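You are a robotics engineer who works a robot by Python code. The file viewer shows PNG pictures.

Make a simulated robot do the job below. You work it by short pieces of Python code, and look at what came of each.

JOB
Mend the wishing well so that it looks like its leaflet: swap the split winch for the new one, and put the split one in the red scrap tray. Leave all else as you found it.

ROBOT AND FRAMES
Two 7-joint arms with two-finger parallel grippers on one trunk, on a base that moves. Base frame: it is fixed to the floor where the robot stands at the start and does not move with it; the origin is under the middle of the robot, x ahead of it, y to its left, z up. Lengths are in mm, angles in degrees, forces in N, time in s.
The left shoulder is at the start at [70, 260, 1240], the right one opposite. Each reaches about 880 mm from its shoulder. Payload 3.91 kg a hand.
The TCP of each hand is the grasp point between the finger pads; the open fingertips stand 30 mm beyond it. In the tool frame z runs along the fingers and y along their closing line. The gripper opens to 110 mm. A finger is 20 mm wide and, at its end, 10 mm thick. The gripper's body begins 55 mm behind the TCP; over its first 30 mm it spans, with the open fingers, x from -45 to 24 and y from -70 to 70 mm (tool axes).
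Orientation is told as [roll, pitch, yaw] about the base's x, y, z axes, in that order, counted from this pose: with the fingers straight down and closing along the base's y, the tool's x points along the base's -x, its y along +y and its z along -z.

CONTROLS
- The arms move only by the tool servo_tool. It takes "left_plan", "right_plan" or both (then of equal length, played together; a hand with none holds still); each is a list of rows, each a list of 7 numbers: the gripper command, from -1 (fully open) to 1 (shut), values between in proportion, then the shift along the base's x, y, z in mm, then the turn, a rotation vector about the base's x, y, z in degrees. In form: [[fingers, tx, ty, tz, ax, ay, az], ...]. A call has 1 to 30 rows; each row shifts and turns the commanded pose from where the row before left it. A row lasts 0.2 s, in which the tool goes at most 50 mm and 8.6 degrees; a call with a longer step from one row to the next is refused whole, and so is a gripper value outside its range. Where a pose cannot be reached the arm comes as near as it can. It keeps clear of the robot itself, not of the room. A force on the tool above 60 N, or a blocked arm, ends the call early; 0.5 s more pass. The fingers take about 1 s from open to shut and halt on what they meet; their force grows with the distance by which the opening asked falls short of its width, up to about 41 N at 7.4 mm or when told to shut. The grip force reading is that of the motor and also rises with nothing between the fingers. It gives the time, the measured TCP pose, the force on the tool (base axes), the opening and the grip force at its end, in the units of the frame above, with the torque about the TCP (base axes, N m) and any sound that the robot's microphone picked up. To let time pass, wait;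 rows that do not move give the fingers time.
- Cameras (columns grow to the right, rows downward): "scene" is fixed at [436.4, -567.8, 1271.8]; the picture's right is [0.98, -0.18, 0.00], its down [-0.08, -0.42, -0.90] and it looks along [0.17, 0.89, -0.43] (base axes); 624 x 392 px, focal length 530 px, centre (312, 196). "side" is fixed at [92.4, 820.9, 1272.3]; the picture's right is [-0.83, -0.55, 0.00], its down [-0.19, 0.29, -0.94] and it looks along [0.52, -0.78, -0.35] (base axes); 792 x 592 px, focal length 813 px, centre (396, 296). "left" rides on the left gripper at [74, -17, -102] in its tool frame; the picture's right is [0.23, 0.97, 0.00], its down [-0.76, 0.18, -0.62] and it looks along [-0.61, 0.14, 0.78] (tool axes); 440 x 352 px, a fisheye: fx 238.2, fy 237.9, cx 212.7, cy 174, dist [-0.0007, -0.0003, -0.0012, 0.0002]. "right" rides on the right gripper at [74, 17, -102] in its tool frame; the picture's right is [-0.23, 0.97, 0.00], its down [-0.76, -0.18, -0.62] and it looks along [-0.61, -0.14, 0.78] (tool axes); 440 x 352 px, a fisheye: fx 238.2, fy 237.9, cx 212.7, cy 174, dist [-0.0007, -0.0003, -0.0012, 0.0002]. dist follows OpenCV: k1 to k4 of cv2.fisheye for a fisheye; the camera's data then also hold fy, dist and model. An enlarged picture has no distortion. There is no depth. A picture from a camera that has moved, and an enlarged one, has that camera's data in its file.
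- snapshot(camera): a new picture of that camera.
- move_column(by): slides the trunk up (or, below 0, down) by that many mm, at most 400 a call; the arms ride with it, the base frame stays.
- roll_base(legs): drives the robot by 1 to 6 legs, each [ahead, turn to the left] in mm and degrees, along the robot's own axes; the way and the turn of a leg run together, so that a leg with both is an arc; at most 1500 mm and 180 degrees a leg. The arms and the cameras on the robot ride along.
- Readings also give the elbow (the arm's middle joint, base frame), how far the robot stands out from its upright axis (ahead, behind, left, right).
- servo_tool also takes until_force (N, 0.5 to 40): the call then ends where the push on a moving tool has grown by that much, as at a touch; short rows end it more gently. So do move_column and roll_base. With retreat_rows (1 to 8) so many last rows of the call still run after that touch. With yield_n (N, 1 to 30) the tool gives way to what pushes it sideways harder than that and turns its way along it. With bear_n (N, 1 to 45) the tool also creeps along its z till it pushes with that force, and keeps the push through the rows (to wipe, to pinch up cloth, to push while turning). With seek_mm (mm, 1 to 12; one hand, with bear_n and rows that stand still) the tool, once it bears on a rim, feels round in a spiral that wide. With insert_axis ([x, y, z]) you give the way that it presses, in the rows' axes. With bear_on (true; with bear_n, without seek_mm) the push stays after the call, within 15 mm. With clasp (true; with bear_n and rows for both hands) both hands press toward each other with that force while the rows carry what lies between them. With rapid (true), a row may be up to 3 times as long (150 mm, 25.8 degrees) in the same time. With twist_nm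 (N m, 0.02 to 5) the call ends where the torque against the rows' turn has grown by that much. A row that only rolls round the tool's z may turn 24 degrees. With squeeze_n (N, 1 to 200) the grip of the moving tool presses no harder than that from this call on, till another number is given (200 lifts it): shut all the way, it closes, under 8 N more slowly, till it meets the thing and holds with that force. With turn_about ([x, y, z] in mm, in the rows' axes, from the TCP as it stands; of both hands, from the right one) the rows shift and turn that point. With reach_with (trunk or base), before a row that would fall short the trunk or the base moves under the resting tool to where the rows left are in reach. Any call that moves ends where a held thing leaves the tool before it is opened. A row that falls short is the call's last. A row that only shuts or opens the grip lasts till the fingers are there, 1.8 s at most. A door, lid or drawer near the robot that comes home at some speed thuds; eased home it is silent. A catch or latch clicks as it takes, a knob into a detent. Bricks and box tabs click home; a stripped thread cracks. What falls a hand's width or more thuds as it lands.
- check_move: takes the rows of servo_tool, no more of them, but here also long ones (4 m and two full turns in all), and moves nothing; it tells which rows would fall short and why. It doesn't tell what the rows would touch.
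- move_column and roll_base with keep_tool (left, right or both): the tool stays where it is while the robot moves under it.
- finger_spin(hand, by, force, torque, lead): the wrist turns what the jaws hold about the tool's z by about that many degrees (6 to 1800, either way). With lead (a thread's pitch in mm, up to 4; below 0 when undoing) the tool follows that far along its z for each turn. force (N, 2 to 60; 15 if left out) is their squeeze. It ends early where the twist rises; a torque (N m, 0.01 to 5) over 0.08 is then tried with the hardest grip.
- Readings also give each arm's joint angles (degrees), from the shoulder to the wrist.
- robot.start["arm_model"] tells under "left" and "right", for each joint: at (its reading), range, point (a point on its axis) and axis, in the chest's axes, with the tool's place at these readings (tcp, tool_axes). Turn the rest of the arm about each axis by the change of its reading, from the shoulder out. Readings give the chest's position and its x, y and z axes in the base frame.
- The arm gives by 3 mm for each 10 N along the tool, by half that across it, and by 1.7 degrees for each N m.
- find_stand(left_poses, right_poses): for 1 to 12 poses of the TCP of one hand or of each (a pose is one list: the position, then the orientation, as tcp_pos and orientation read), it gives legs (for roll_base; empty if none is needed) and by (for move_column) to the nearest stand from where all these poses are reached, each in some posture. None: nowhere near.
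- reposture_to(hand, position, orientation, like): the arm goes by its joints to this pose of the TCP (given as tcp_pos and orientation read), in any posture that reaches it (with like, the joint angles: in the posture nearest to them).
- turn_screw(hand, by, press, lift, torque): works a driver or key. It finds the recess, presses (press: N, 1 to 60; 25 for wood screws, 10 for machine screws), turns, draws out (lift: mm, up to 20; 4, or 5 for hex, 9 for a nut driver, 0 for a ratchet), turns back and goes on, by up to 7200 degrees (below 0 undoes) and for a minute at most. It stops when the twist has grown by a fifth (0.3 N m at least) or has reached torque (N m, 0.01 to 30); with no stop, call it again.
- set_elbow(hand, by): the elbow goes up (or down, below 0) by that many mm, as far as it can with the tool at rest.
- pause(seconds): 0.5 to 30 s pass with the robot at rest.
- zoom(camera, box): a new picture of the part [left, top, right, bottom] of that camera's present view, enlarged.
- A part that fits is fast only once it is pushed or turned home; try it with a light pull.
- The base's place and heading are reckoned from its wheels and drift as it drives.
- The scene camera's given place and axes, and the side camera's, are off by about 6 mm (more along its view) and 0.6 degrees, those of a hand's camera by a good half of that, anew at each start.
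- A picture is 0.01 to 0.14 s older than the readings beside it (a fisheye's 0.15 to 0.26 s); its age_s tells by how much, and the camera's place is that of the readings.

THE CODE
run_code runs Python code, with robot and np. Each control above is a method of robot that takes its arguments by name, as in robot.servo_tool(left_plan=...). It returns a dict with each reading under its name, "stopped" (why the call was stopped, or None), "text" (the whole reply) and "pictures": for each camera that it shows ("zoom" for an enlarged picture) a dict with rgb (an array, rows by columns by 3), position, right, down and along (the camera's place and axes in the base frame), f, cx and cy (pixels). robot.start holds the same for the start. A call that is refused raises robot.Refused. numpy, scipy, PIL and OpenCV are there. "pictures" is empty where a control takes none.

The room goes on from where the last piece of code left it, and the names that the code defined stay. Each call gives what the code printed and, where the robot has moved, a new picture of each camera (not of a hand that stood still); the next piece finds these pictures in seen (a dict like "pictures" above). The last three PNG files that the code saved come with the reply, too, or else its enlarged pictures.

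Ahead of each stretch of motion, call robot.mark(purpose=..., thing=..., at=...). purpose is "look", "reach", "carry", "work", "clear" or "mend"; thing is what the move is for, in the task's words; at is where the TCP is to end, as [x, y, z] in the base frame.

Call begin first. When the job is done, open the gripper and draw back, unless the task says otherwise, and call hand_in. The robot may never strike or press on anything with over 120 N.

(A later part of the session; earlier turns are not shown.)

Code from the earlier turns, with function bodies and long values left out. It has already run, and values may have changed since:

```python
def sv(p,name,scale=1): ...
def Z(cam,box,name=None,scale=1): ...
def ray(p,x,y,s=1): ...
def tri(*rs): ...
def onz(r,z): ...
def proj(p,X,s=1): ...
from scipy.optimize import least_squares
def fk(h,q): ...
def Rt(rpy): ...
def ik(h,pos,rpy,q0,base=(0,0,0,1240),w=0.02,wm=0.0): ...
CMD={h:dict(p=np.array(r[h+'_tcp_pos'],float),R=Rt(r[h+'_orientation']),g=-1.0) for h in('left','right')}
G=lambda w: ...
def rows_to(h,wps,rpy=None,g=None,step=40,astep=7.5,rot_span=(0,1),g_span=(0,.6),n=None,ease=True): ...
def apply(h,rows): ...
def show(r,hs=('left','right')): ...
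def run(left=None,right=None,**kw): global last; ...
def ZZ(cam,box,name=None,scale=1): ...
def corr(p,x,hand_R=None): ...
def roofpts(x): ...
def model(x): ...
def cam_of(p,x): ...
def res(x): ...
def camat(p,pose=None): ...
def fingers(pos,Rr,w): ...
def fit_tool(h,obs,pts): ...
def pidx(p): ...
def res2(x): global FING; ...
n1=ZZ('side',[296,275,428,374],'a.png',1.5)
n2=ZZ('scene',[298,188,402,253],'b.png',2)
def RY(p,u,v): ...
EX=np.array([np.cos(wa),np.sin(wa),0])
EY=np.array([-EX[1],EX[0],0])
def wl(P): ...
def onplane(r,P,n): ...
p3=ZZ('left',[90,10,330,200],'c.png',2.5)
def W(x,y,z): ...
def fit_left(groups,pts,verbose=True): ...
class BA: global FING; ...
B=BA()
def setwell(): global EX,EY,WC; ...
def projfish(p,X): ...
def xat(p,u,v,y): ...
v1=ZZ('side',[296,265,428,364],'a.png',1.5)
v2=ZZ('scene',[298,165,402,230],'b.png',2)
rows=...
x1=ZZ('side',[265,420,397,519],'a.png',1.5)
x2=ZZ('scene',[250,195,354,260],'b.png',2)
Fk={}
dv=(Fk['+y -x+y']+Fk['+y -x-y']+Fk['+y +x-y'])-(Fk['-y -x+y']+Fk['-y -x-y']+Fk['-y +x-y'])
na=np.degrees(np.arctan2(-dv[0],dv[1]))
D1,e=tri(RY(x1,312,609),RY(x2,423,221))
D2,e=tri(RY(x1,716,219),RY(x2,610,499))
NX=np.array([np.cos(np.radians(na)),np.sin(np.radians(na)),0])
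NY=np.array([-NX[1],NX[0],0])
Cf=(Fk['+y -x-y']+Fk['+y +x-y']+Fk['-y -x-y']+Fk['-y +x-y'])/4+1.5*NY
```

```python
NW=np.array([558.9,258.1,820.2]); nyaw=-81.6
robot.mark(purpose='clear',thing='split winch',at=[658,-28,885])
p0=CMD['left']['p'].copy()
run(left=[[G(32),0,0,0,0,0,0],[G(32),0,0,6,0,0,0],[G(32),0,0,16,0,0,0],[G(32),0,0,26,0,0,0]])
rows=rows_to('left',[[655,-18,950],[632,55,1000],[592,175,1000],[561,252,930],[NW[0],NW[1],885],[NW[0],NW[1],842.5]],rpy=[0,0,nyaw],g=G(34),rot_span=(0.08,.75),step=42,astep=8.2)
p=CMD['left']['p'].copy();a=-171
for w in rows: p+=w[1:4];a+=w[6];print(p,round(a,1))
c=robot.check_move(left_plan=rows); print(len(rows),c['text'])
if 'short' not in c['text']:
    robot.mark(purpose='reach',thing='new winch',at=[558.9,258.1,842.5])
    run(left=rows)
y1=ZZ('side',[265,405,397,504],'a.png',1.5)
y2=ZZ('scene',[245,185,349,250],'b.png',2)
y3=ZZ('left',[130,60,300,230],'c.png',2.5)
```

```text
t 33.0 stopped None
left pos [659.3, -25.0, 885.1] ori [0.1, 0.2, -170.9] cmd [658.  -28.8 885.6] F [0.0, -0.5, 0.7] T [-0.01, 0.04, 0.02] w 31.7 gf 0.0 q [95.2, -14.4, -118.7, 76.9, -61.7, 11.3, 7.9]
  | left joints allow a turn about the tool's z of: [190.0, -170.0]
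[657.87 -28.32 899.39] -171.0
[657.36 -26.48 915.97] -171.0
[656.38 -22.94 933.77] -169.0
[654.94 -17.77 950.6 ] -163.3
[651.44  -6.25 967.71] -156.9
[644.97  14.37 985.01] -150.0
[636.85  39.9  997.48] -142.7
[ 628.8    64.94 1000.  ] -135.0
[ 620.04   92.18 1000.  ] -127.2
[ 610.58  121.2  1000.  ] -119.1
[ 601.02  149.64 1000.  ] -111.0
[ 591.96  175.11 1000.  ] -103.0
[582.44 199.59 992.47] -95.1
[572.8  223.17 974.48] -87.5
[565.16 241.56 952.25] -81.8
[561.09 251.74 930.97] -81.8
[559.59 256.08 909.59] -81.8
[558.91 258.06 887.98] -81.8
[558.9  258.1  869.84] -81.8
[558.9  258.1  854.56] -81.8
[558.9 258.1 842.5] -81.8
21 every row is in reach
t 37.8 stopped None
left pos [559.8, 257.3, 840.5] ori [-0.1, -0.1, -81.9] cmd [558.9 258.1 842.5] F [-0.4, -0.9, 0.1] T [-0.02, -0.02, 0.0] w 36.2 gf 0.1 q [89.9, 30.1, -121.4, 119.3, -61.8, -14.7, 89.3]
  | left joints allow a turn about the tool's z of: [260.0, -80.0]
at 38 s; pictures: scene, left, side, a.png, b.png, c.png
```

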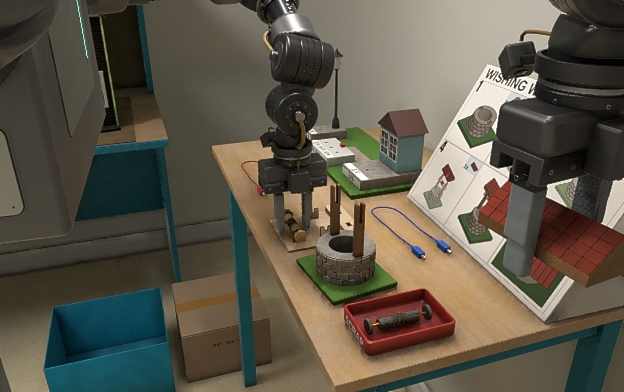

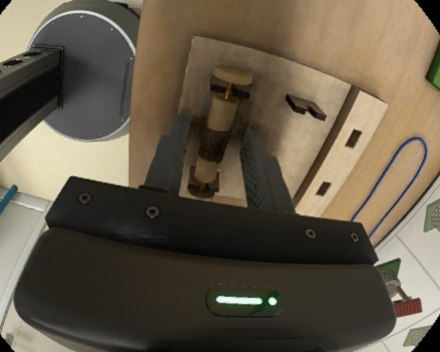

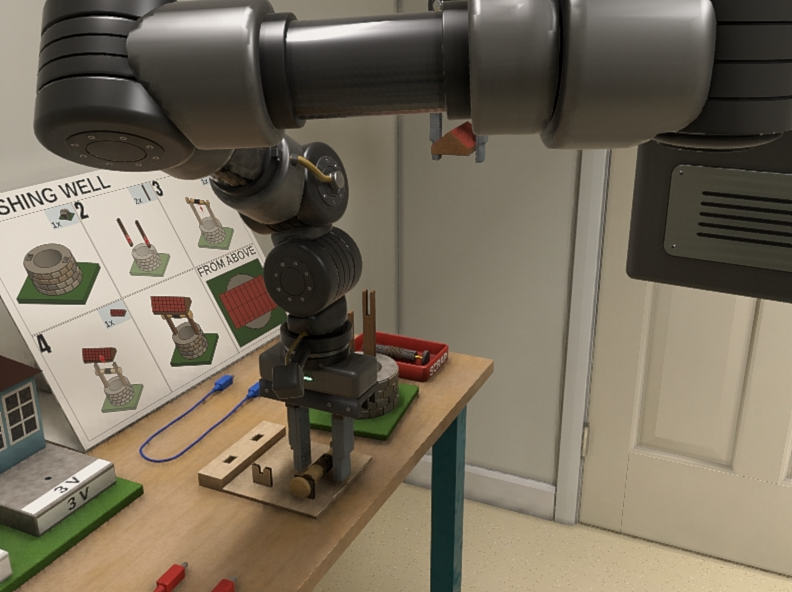

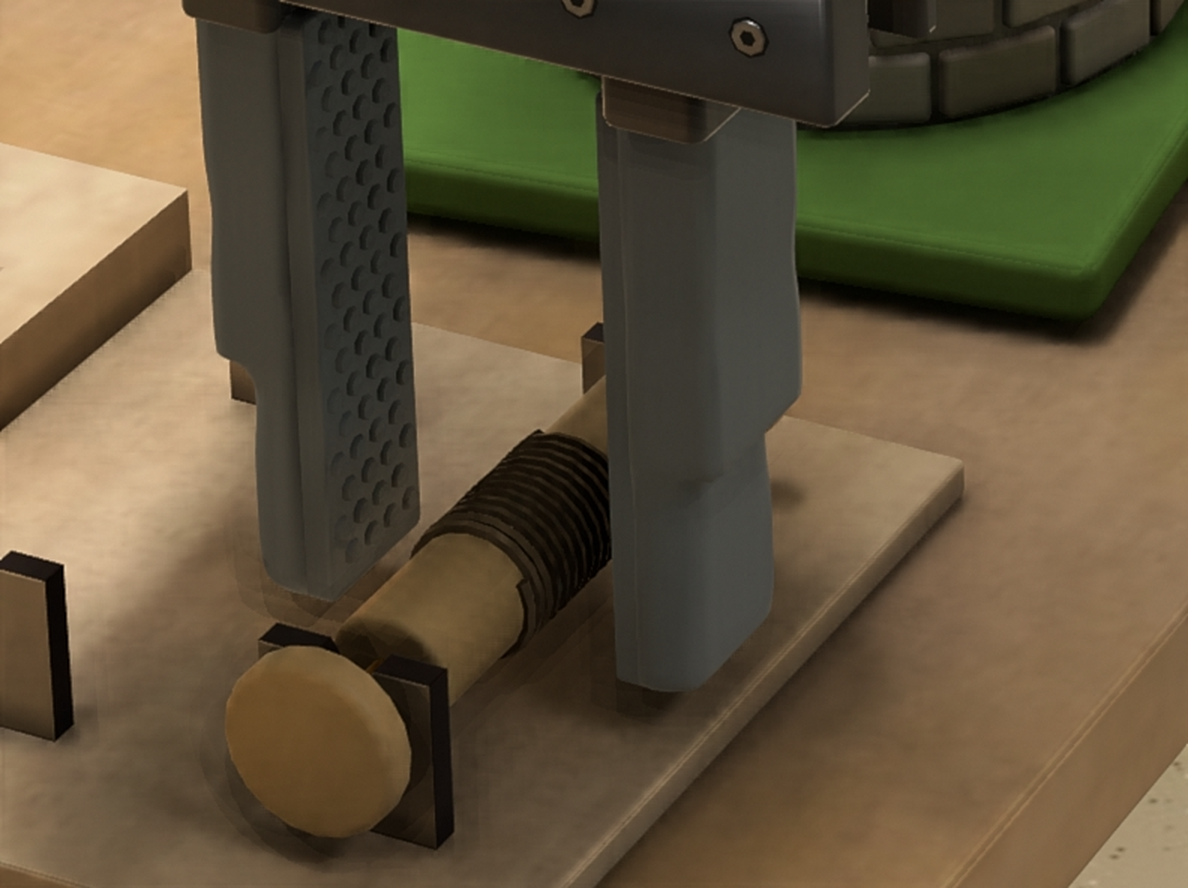

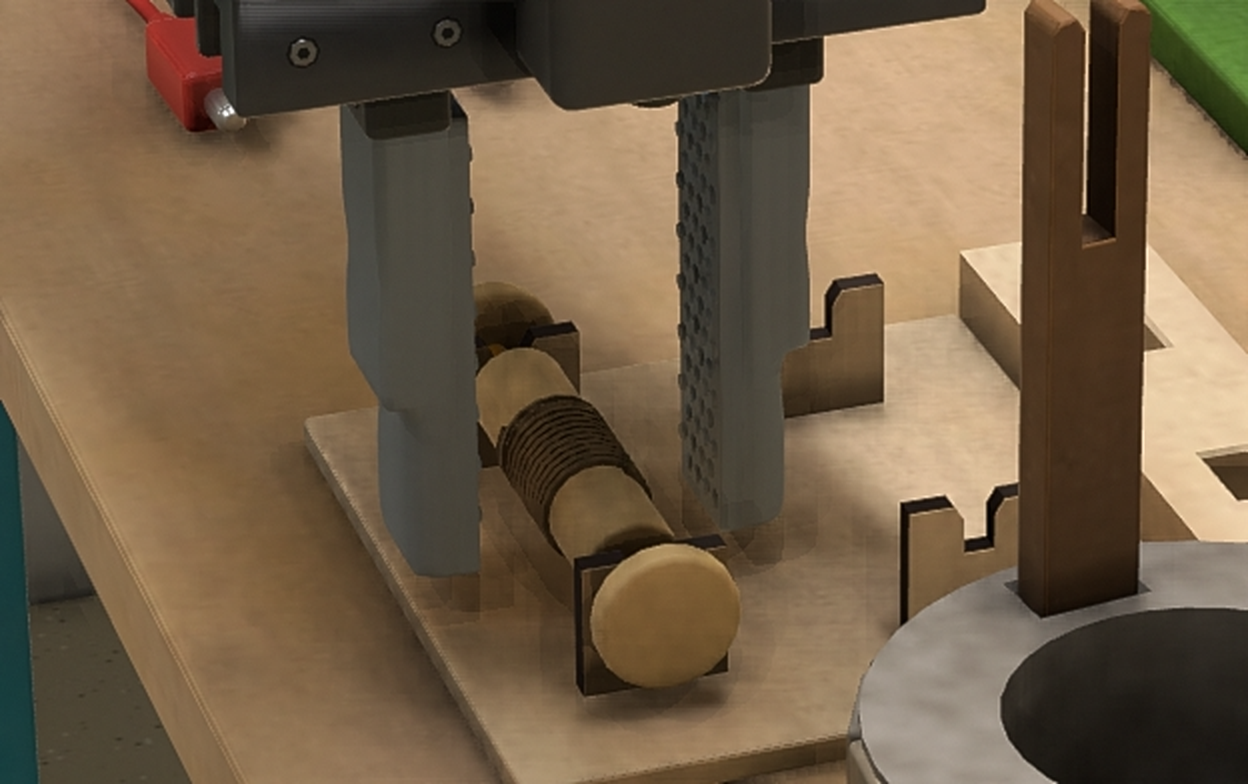

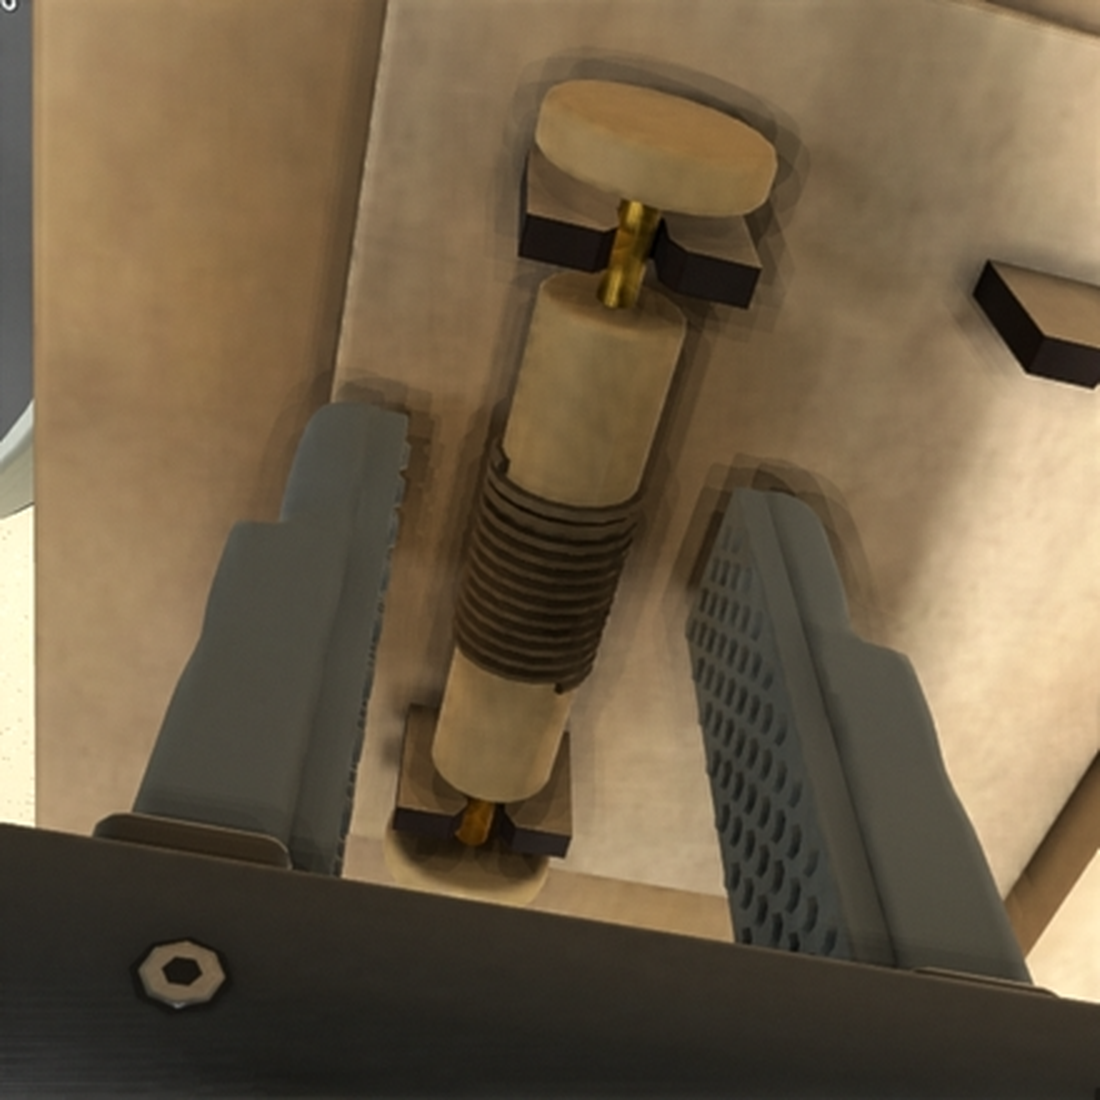

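```python
d=-0.8*NX
robot.mark(purpose='reach',thing='new winch',at=[558.9,258.1,842])
run(left=[[G(28),float(d[0]),float(d[1]),0,0,0,0],[1,0,0,0,0,0,0]],squeeze_n=14)
y4=ZZ('side',[265,405,397,504],'a.png',1.5)
y6=ZZ('left',[130,60,300,230],'c.png',2.5)
```

```text
t 39.8 stopped None
left pos [559.4, 258.9, 841.6] ori [-0.2, -0.1, -81.9] cmd [558.11 257.99 842.5 ] F [-0.1, -1.0, -0.4] T [0.01, -0.03, -0.04] w 14.1 gf 11.8 q [89.9, 30.3, -121.4, 119.4, -61.9, -14.7, 89.2]
  | left joints allow a turn about the tool's z of: [260.0, -80.0]
at 40 s; pictures: scene, left, side, a.png, c.png
```

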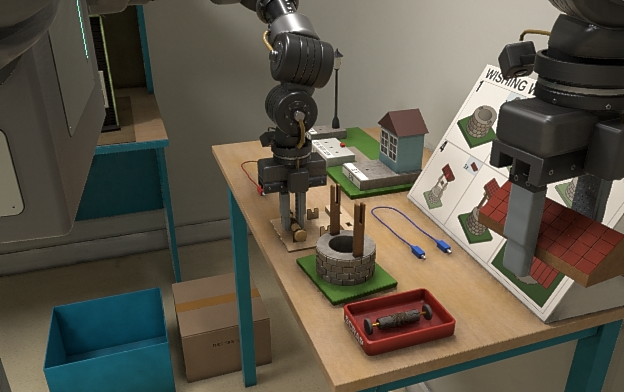

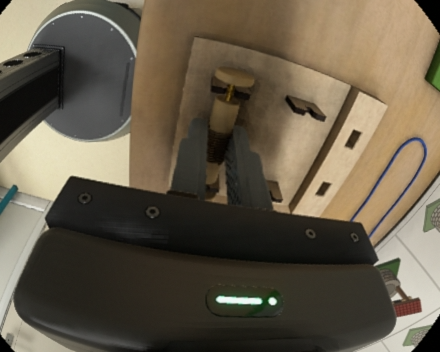

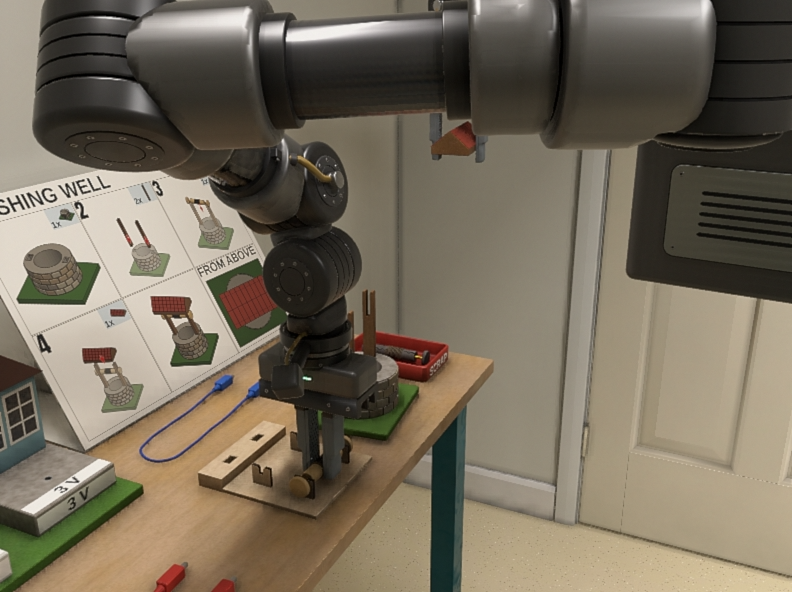

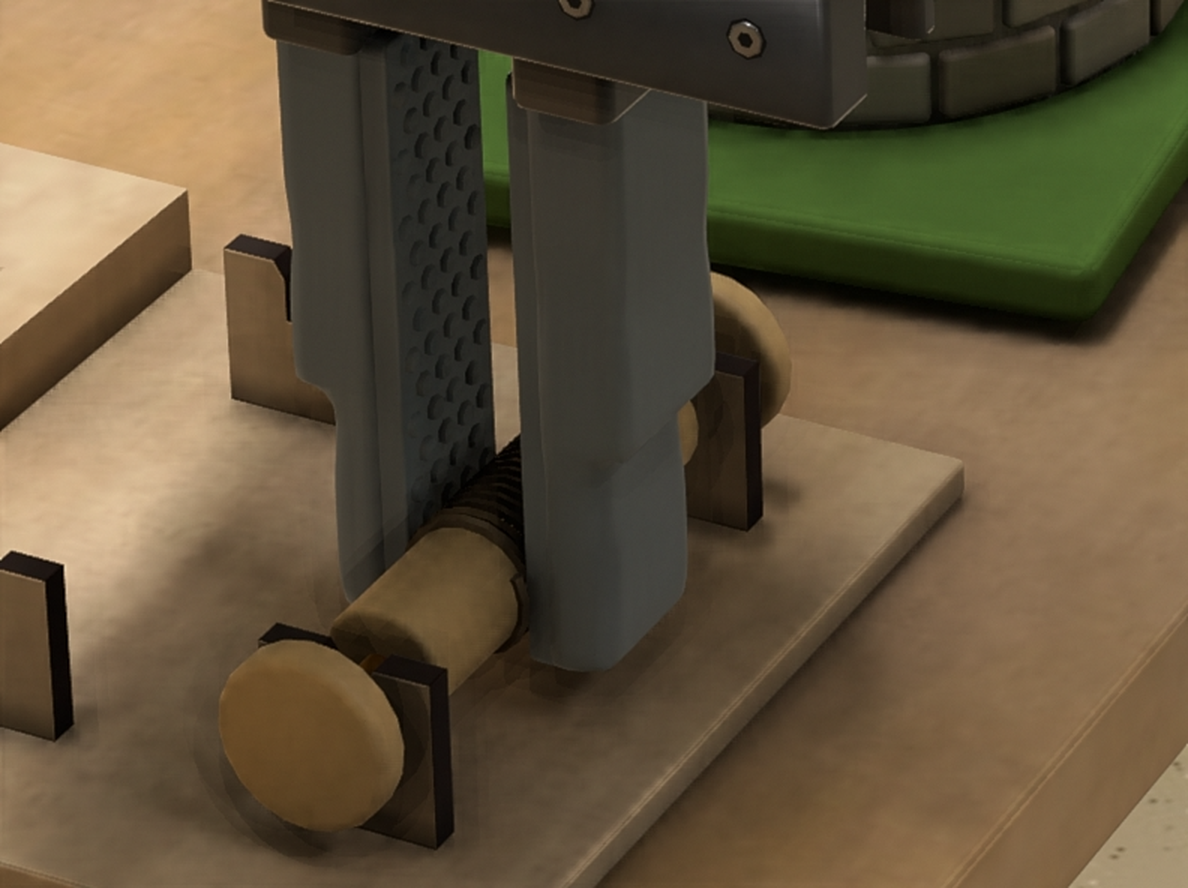

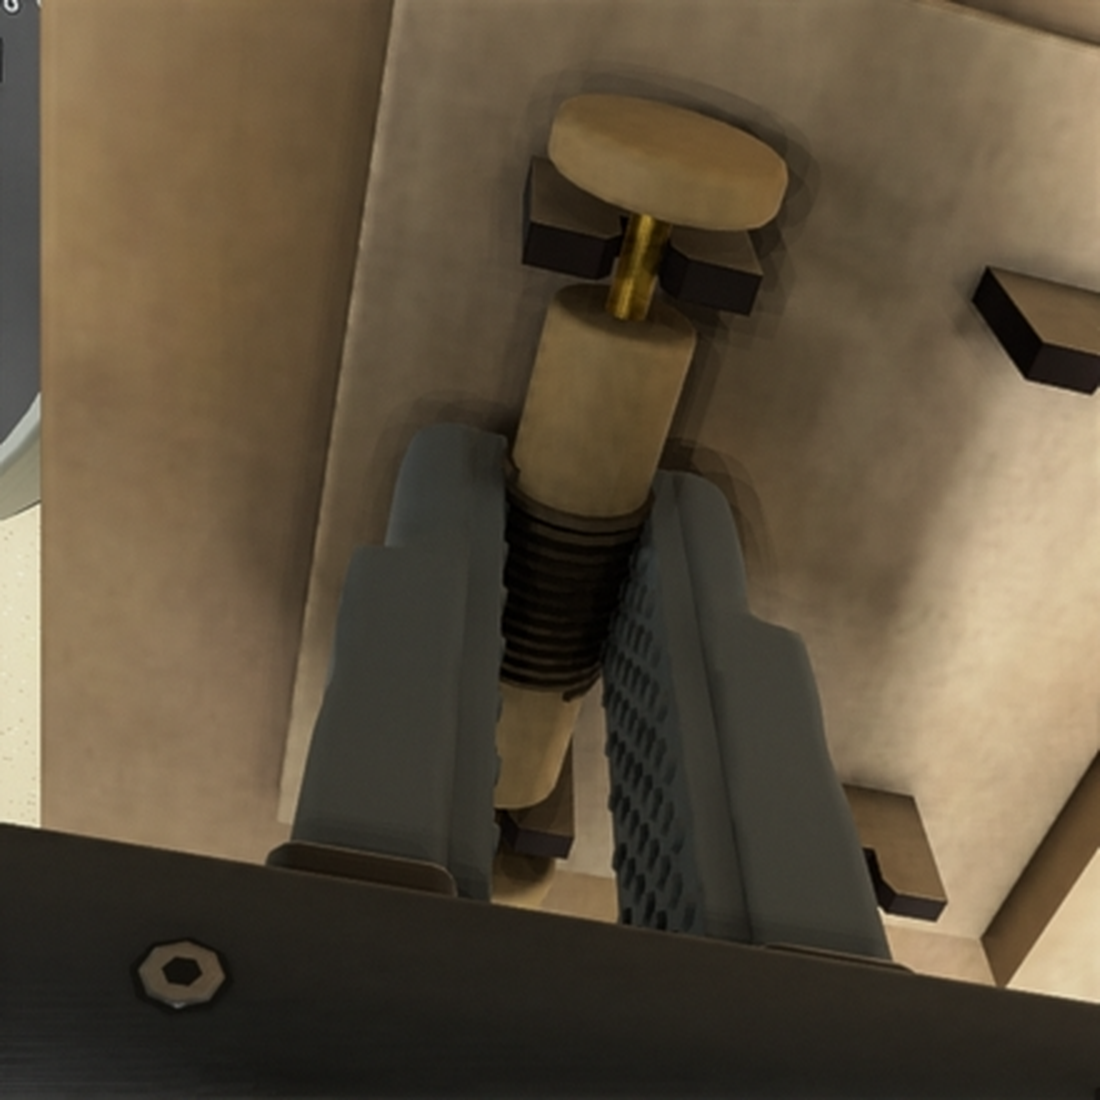

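```python
p0=CMD['left']['p'].copy()
tg=np.array([618.8,110.3,976.])
rows=rows_to('left',[p0+[0,0,15],p0+[0,0,35],[568,247,955],[590,195,997],[614,126,997],tg],rpy=[0,0,-74.6],rot_span=(0.2,.8),step=30)
p=p0.copy()
for w in rows: p+=w[1:4];print(p)
c=robot.check_move(left_plan=rows); print(len(rows),c['text'])
if 'short' not in c['text']:
    robot.mark(purpose='carry',thing='new winch',at=[619.2,110.5,935])
    run(left=rows)
a1=ZZ('side',[296,265,428,364],'a.png',1.5)
a2=ZZ('scene',[298,165,402,230],'b.png',2)
a3=ZZ('left',[130,60,300,230],'c.png',2.5)
```

```text
[558.11 257.99 853.9 ]
[558.11 257.99 869.43]
[558.38 257.73 888.53]
[560.34 255.8  911.43]
[563.93 251.94 935.53]
[568.44 246.37 956.76]
[575.39 231.93 977.23]
[584.36 209.57 993.33]
[592.84 187.5  997.  ]
[601.35 163.78 997.  ]
[608.78 141.99 997.  ]
[613.94 126.18 997.  ]
[617.01 116.35 987.97]
[618.8 110.3 976. ]
14 every row is in reach
t 43.2 stopped None
left pos [617.8, 110.4, 977.4] ori [0.1, -0.1, -75.1] cmd [618.8 110.3 976. ] F [0.7, 0.6, 0.4] T [-0.03, 0.02, -0.01] w 14.1 gf 11.3 q [104.3, 9.3, -109.8, 109.6, -68.9, 7.5, 110.1]
  | left joints allow a turn about the tool's z of: [290.0, -60.0]
at 43 s; pictures: scene, left, side, a.png, b.png, c.png
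```

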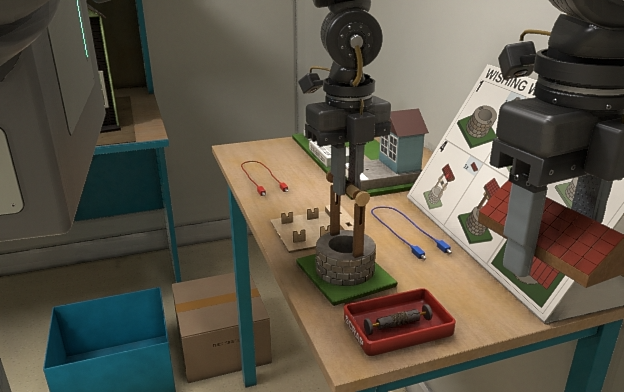

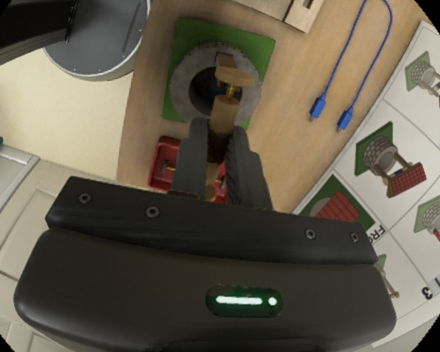

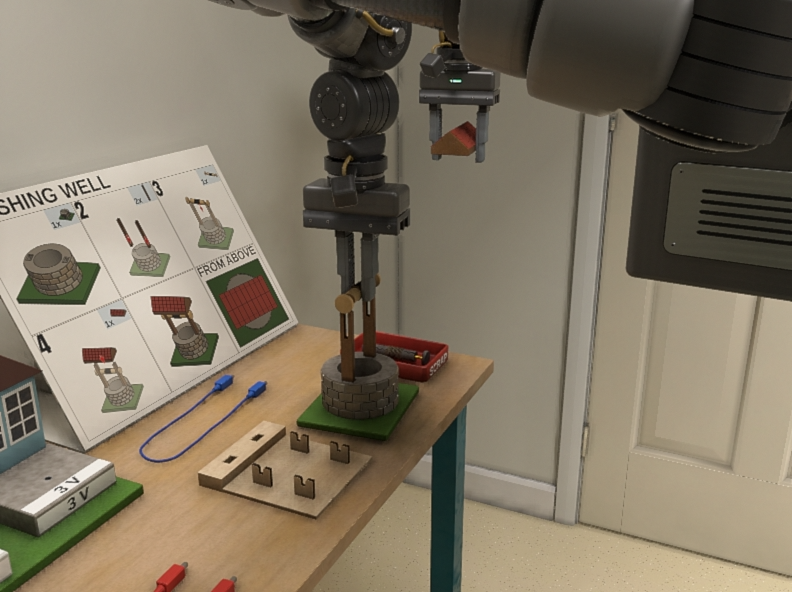

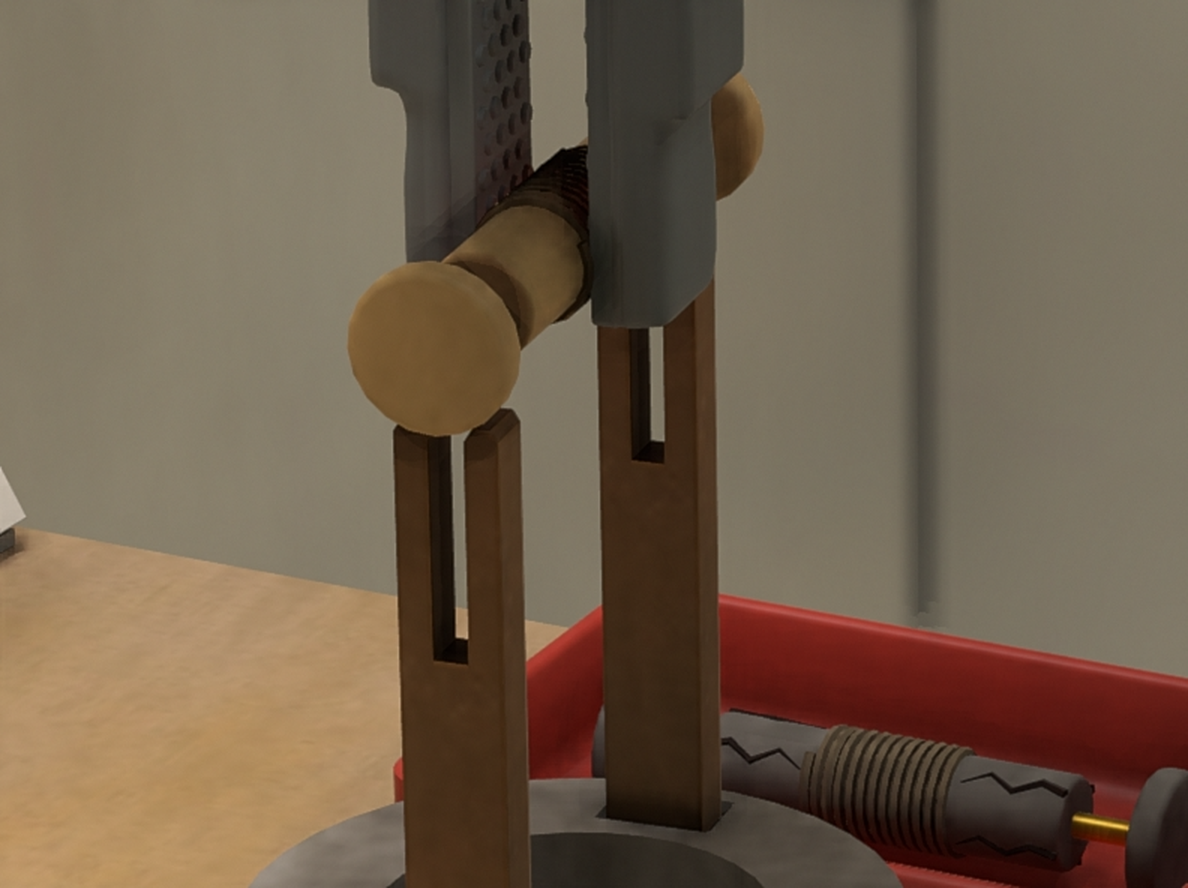

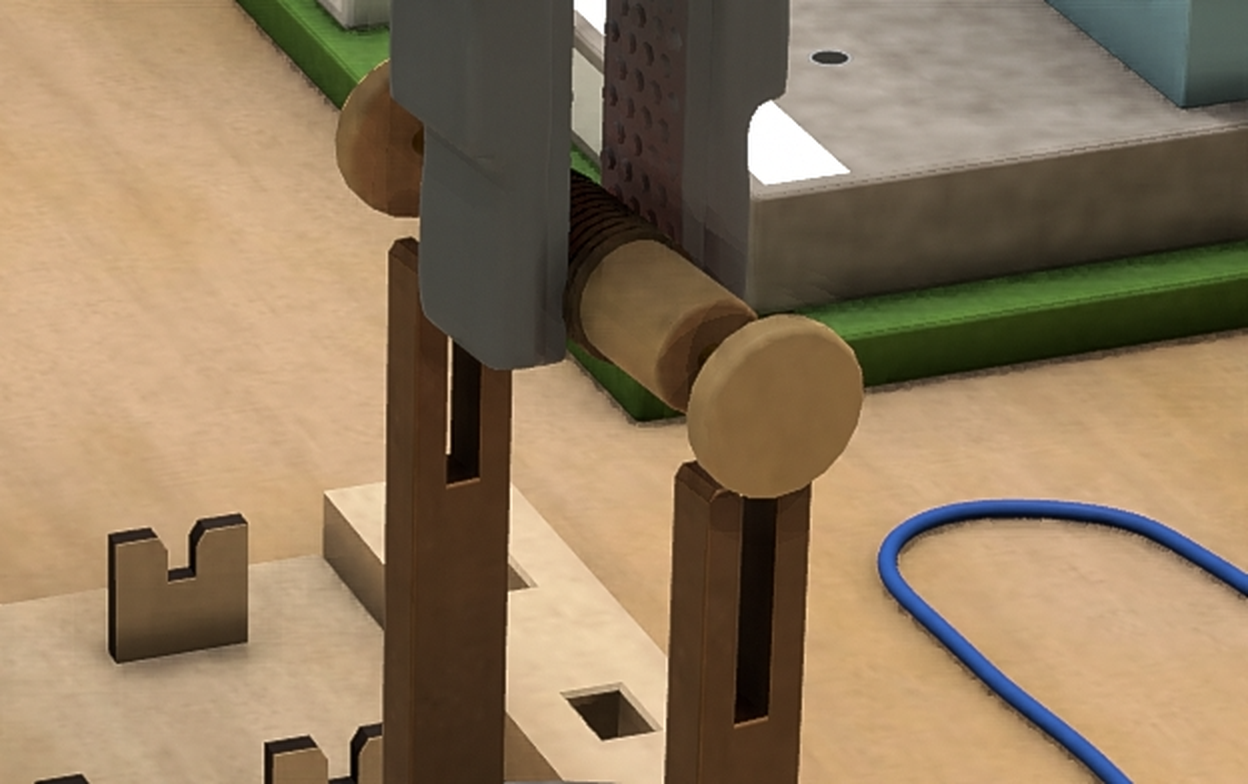

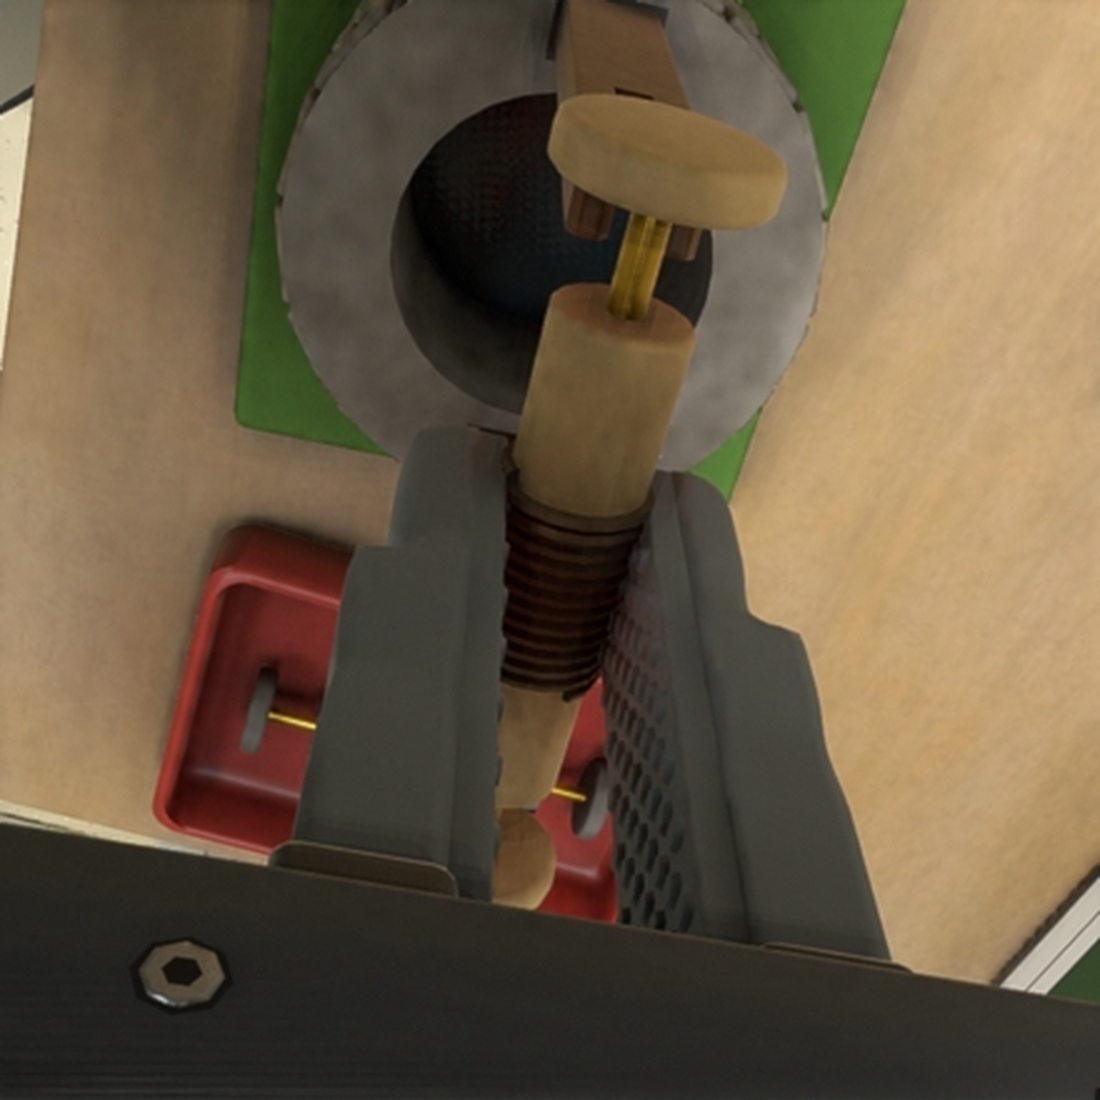

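```python
def disc_bbox(p,c,ax,rad,th=4.0):
    ax=ax/np.linalg.norm(ax); e1=np.cross(ax,[0,0,1]); e1/=np.linalg.norm(e1); e2=np.cross(ax,e1); q=camat(p)
    t=np.linspace(0,2*np.pi,120); P=np.concatenate([c+s*ax*th/2*0.7+rad*(np.outer(np.cos(t),e1)+np.outer(np.sin(t),e2)) for s in(-1,1)])
    d=P-q['position']; a=d@q['along']; u=(d@q['right']/a*q['f']+q['cx'])*p['s']; v=(d@q['down']/a*q['f']+q['cy'])*p['s']
    return np.array([u.min(),u.max(),v.min(),v.max()])
def fit_winch(ps,pc,sb,cb,sr,cl,free=False):
    def f(x):
        A=W(x[0],x[2]+x[4],x[3]); Bq=W(x[1],x[2]-x[4],x[3]); ax=A-Bq
        return np.r_[disc_bbox(ps,A,ax,x[5])-sb,disc_bbox(pc,Bq,ax,x[5])-cb,disc_bbox(ps,Bq,ax,x[5])[1]-sr,disc_bbox(pc,A,ax,x[5])[0]-cl,(x[4]-44)/(5 if free else .1)*1]
    s=least_squares(f,[0,0,0,930,44,10]); print('x+ x- y z L r',s.x,'res',s.fun); return s.x
fit_winch(n1,n2,[350,519,486,657],[690,859,357,534],756,340,True)
fit_winch(v1,v2,[341,514,225,400],[696,871,276,458],757,341,True)
fit_winch(a1,a2,[348,521,261,436],[687,862,314,498],763,335,True)
print('slot+',xat(a1,(428+465)/2,450,39),'slot-',xat(a2,(740+777)/2,505,-39))
```

```text
x+ x- y z L r [  0.42   0.55  -0.   912.53  44.68  10.87] res [-0.35  0.62  1.07 -0.32 -0.4   0.72  0.01 -0.76  0.52  0.4   0.14]
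x+ x- y z L r [  0.13  -0.15  -0.04 959.09  44.57  10.86] res [ 0.31 -0.08  0.83 -0.05  0.19  0.07 -0.98  0.23  0.48  0.37  0.11]
x+ x- y z L r [ -0.62  -1.05  -0.06 954.31  44.42  10.92] res [ 0.22  0.4   1.18  0.76  0.08  0.63 -0.66 -1.21  1.24  0.94  0.08]
slot+ [  0.42  39.   938.9 ] slot- [  0.61 -39.   938.67]
at 43 s; pictures: none, as the robot has not moved
```

```python
d=1.15*EX
robot.mark(purpose='carry',thing='new winch',at=[619.2,110.5,935])
rows=[[1,float(d[0]),float(d[1]),-2,0,0,0.3]]+[[1,0,0,-z_,0,0,0] for z_ in (3,3,3,3,4,5,5,5,3,2,1.5,1.5,1.5,1)]
run(left=rows,until_force=2.5)
b1=ZZ('side',[296,275,428,374],'a.png',1.5)
b2=ZZ('scene',[298,188,402,253],'b.png',2)
b3=ZZ('left',[130,60,300,230],'c.png',2.5)
```

```text
t 46.8 stopped stopped in row 15 (left hand): the force on the tool changed by as much as was asked; the commanded pose now lies on the row's line, as far along as the tool got
left pos [622.3, 111.4, 934.0] ori [0.0, -0.1, -74.5] cmd [622.3 111.4 934. ] F [-1.2, 0.3, 0.9] T [-0.01, -0.01, 0.02] w 14.1 gf 11.6 q [99.7, 8.5, -113.0, 106.8, -66.6, 3.1, 108.2]
  | left joints allow a turn about the tool's z of: [290.0, -60.0]
  | stopped in row 15 (left hand): the force on the tool changed by as much as was asked; the commanded pose now lies on the row's line, as far along as the tool got
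at 47 s; pictures: scene, left, side, a.png, b.png, c.png
```

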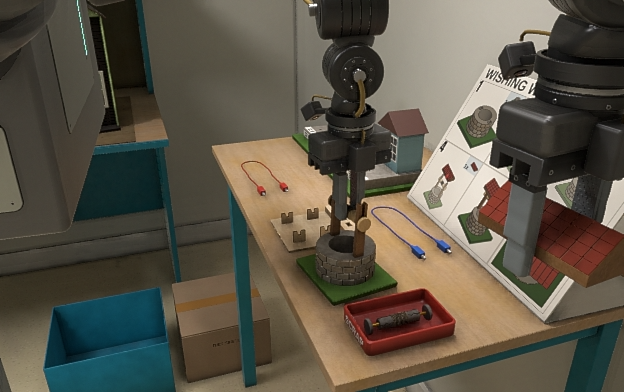

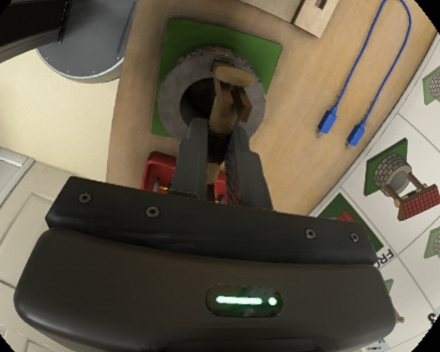

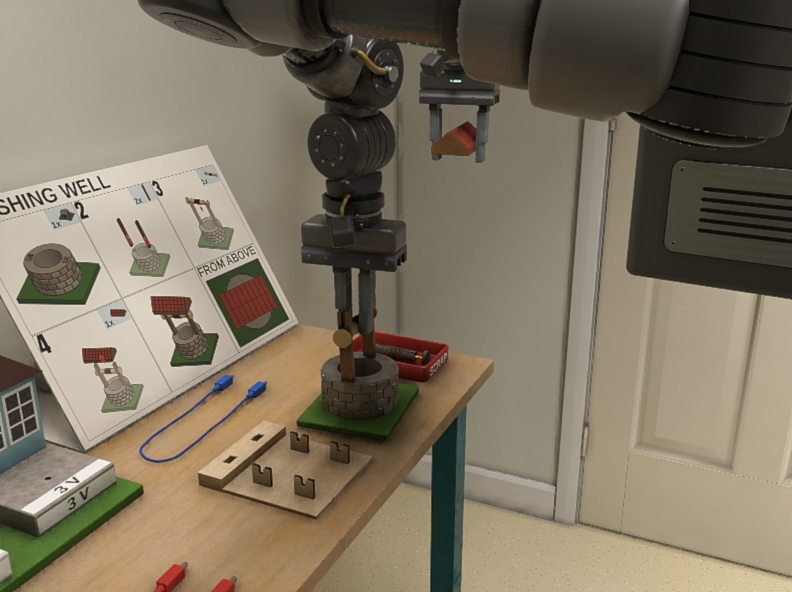

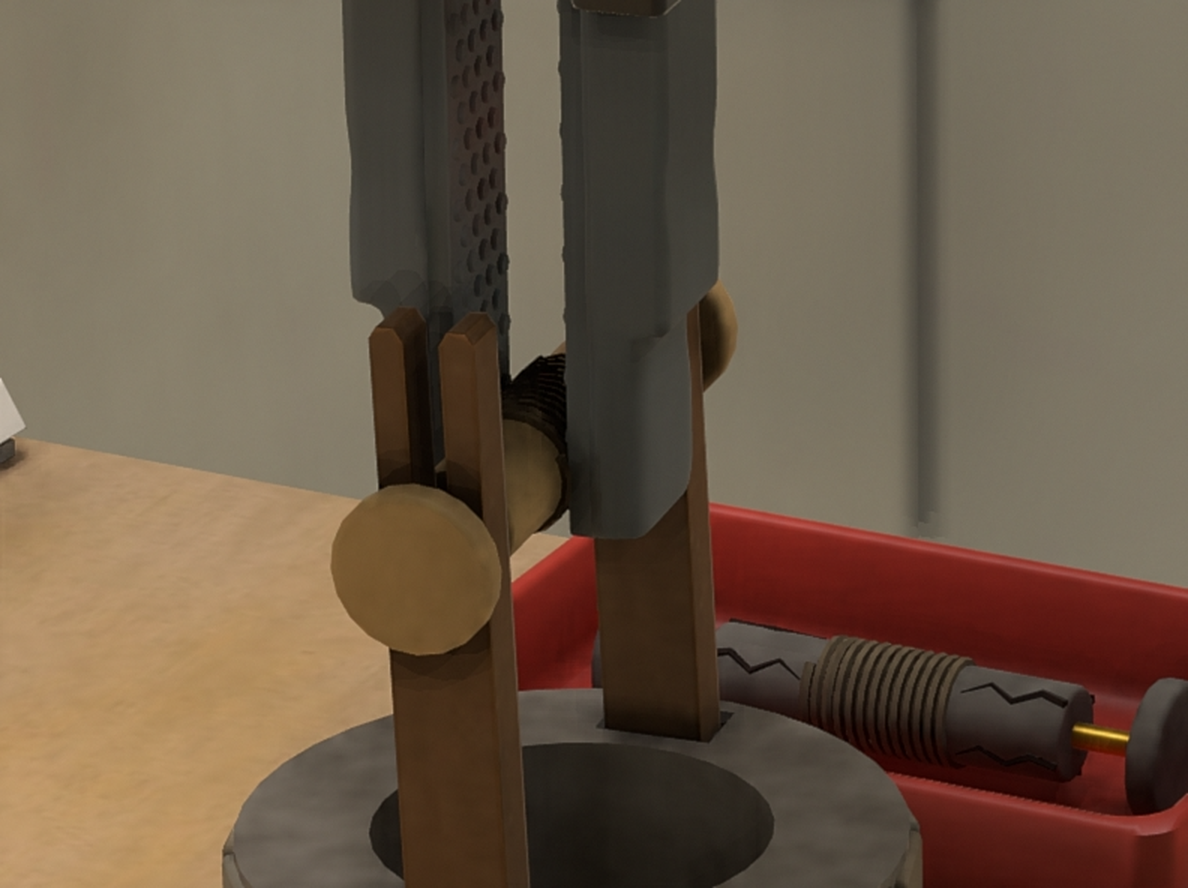

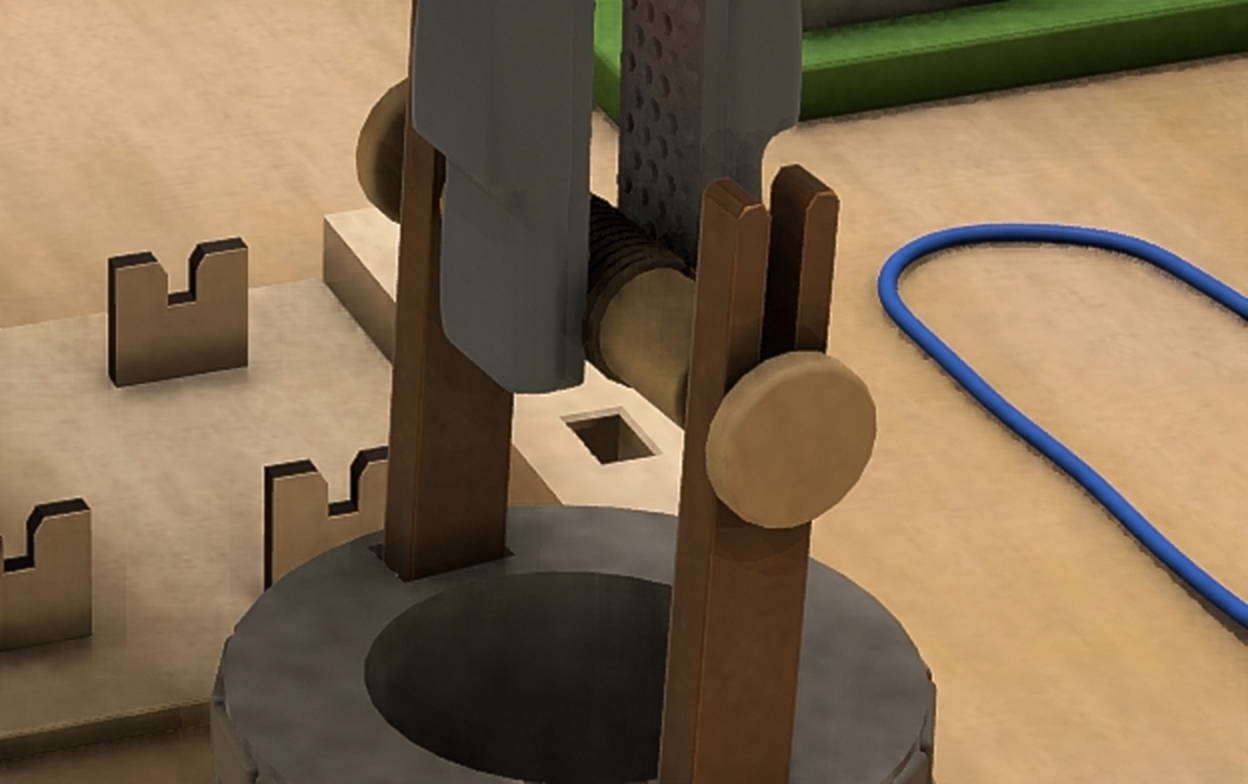

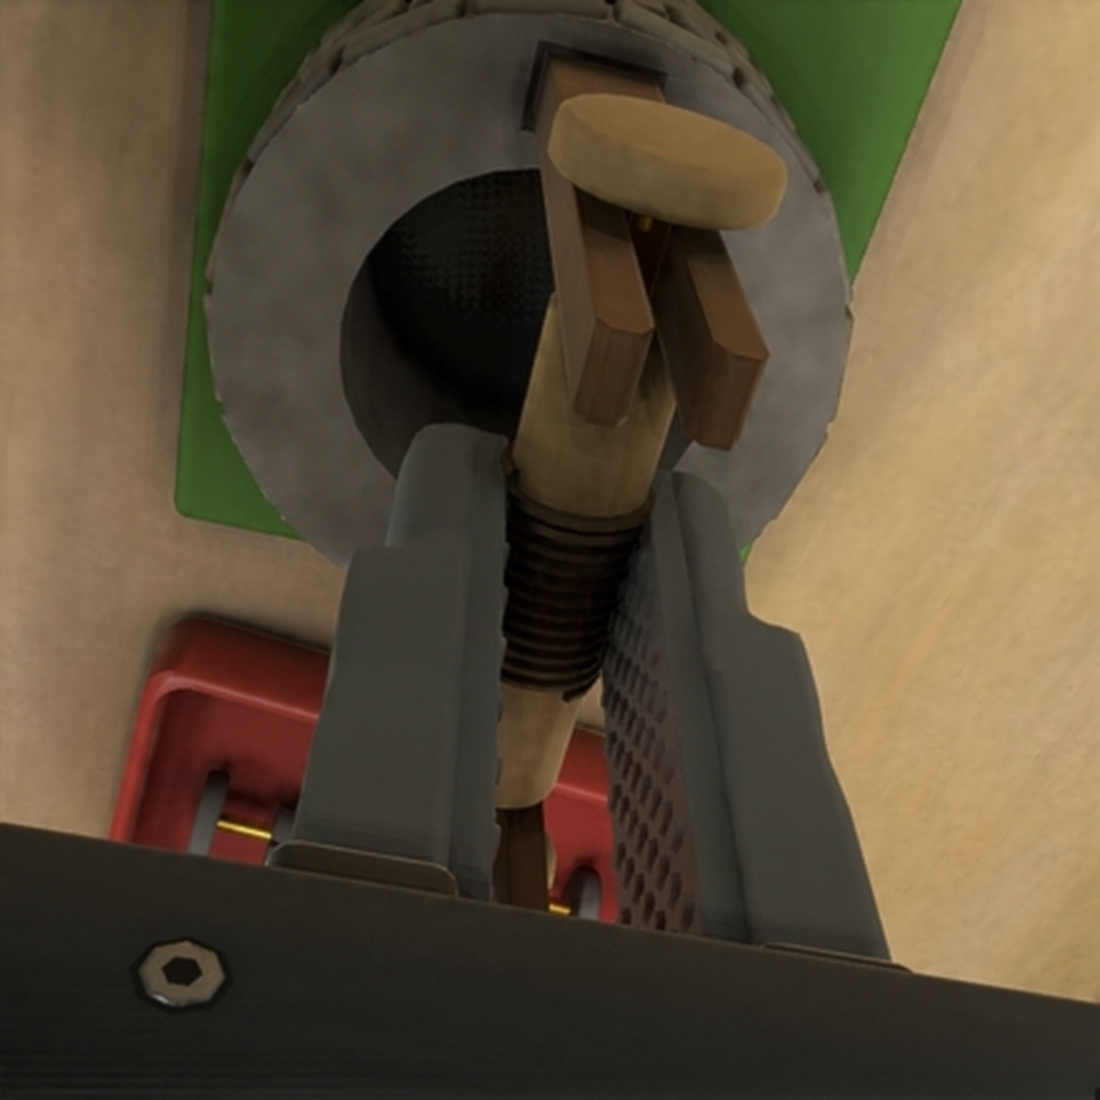

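```python
fit_winch(b1,b2,[331,501,484,655],[706,876,351,528],737,356,True)
d=-1.6*EX
robot.mark(purpose='clear',thing='new winch',at=[620,110.8,934])
run(left=[[1,float(d[0]),float(d[1]),0,0,0,0],[1,0,0,0,0,0,0],[G(36),0,0,0,0,0,0]])
c1_=ZZ('side',[296,275,428,374],'a.png',1.5)
c2_=ZZ('scene',[298,188,402,253],'b.png',2)
c3_=ZZ('left',[130,60,300,230],'c.png',2.5)
```

```text
x+ x- y z L r [  2.88   3.13   0.29 912.5   44.47  10.92] res [-0.12  0.47  0.9   0.14  0.07  0.35 -0.37 -0.65  0.75  0.58  0.09]
t 47.8 stopped None
left pos [620.5, 110.3, 935.5] ori [0.0, -0.1, -74.5] cmd [620.76 110.98 934.  ] F [0.4, -0.5, -0.9] T [0.01, -0.01, -0.03] w 35.7 gf 0.0 q [99.8, 8.5, -112.9, 107.2, -66.7, 3.0, 108.7]
  | left joints allow a turn about the tool's z of: [290.0, -60.0]
at 48 s; pictures: scene, left, side, a.png, b.png, c.png
```

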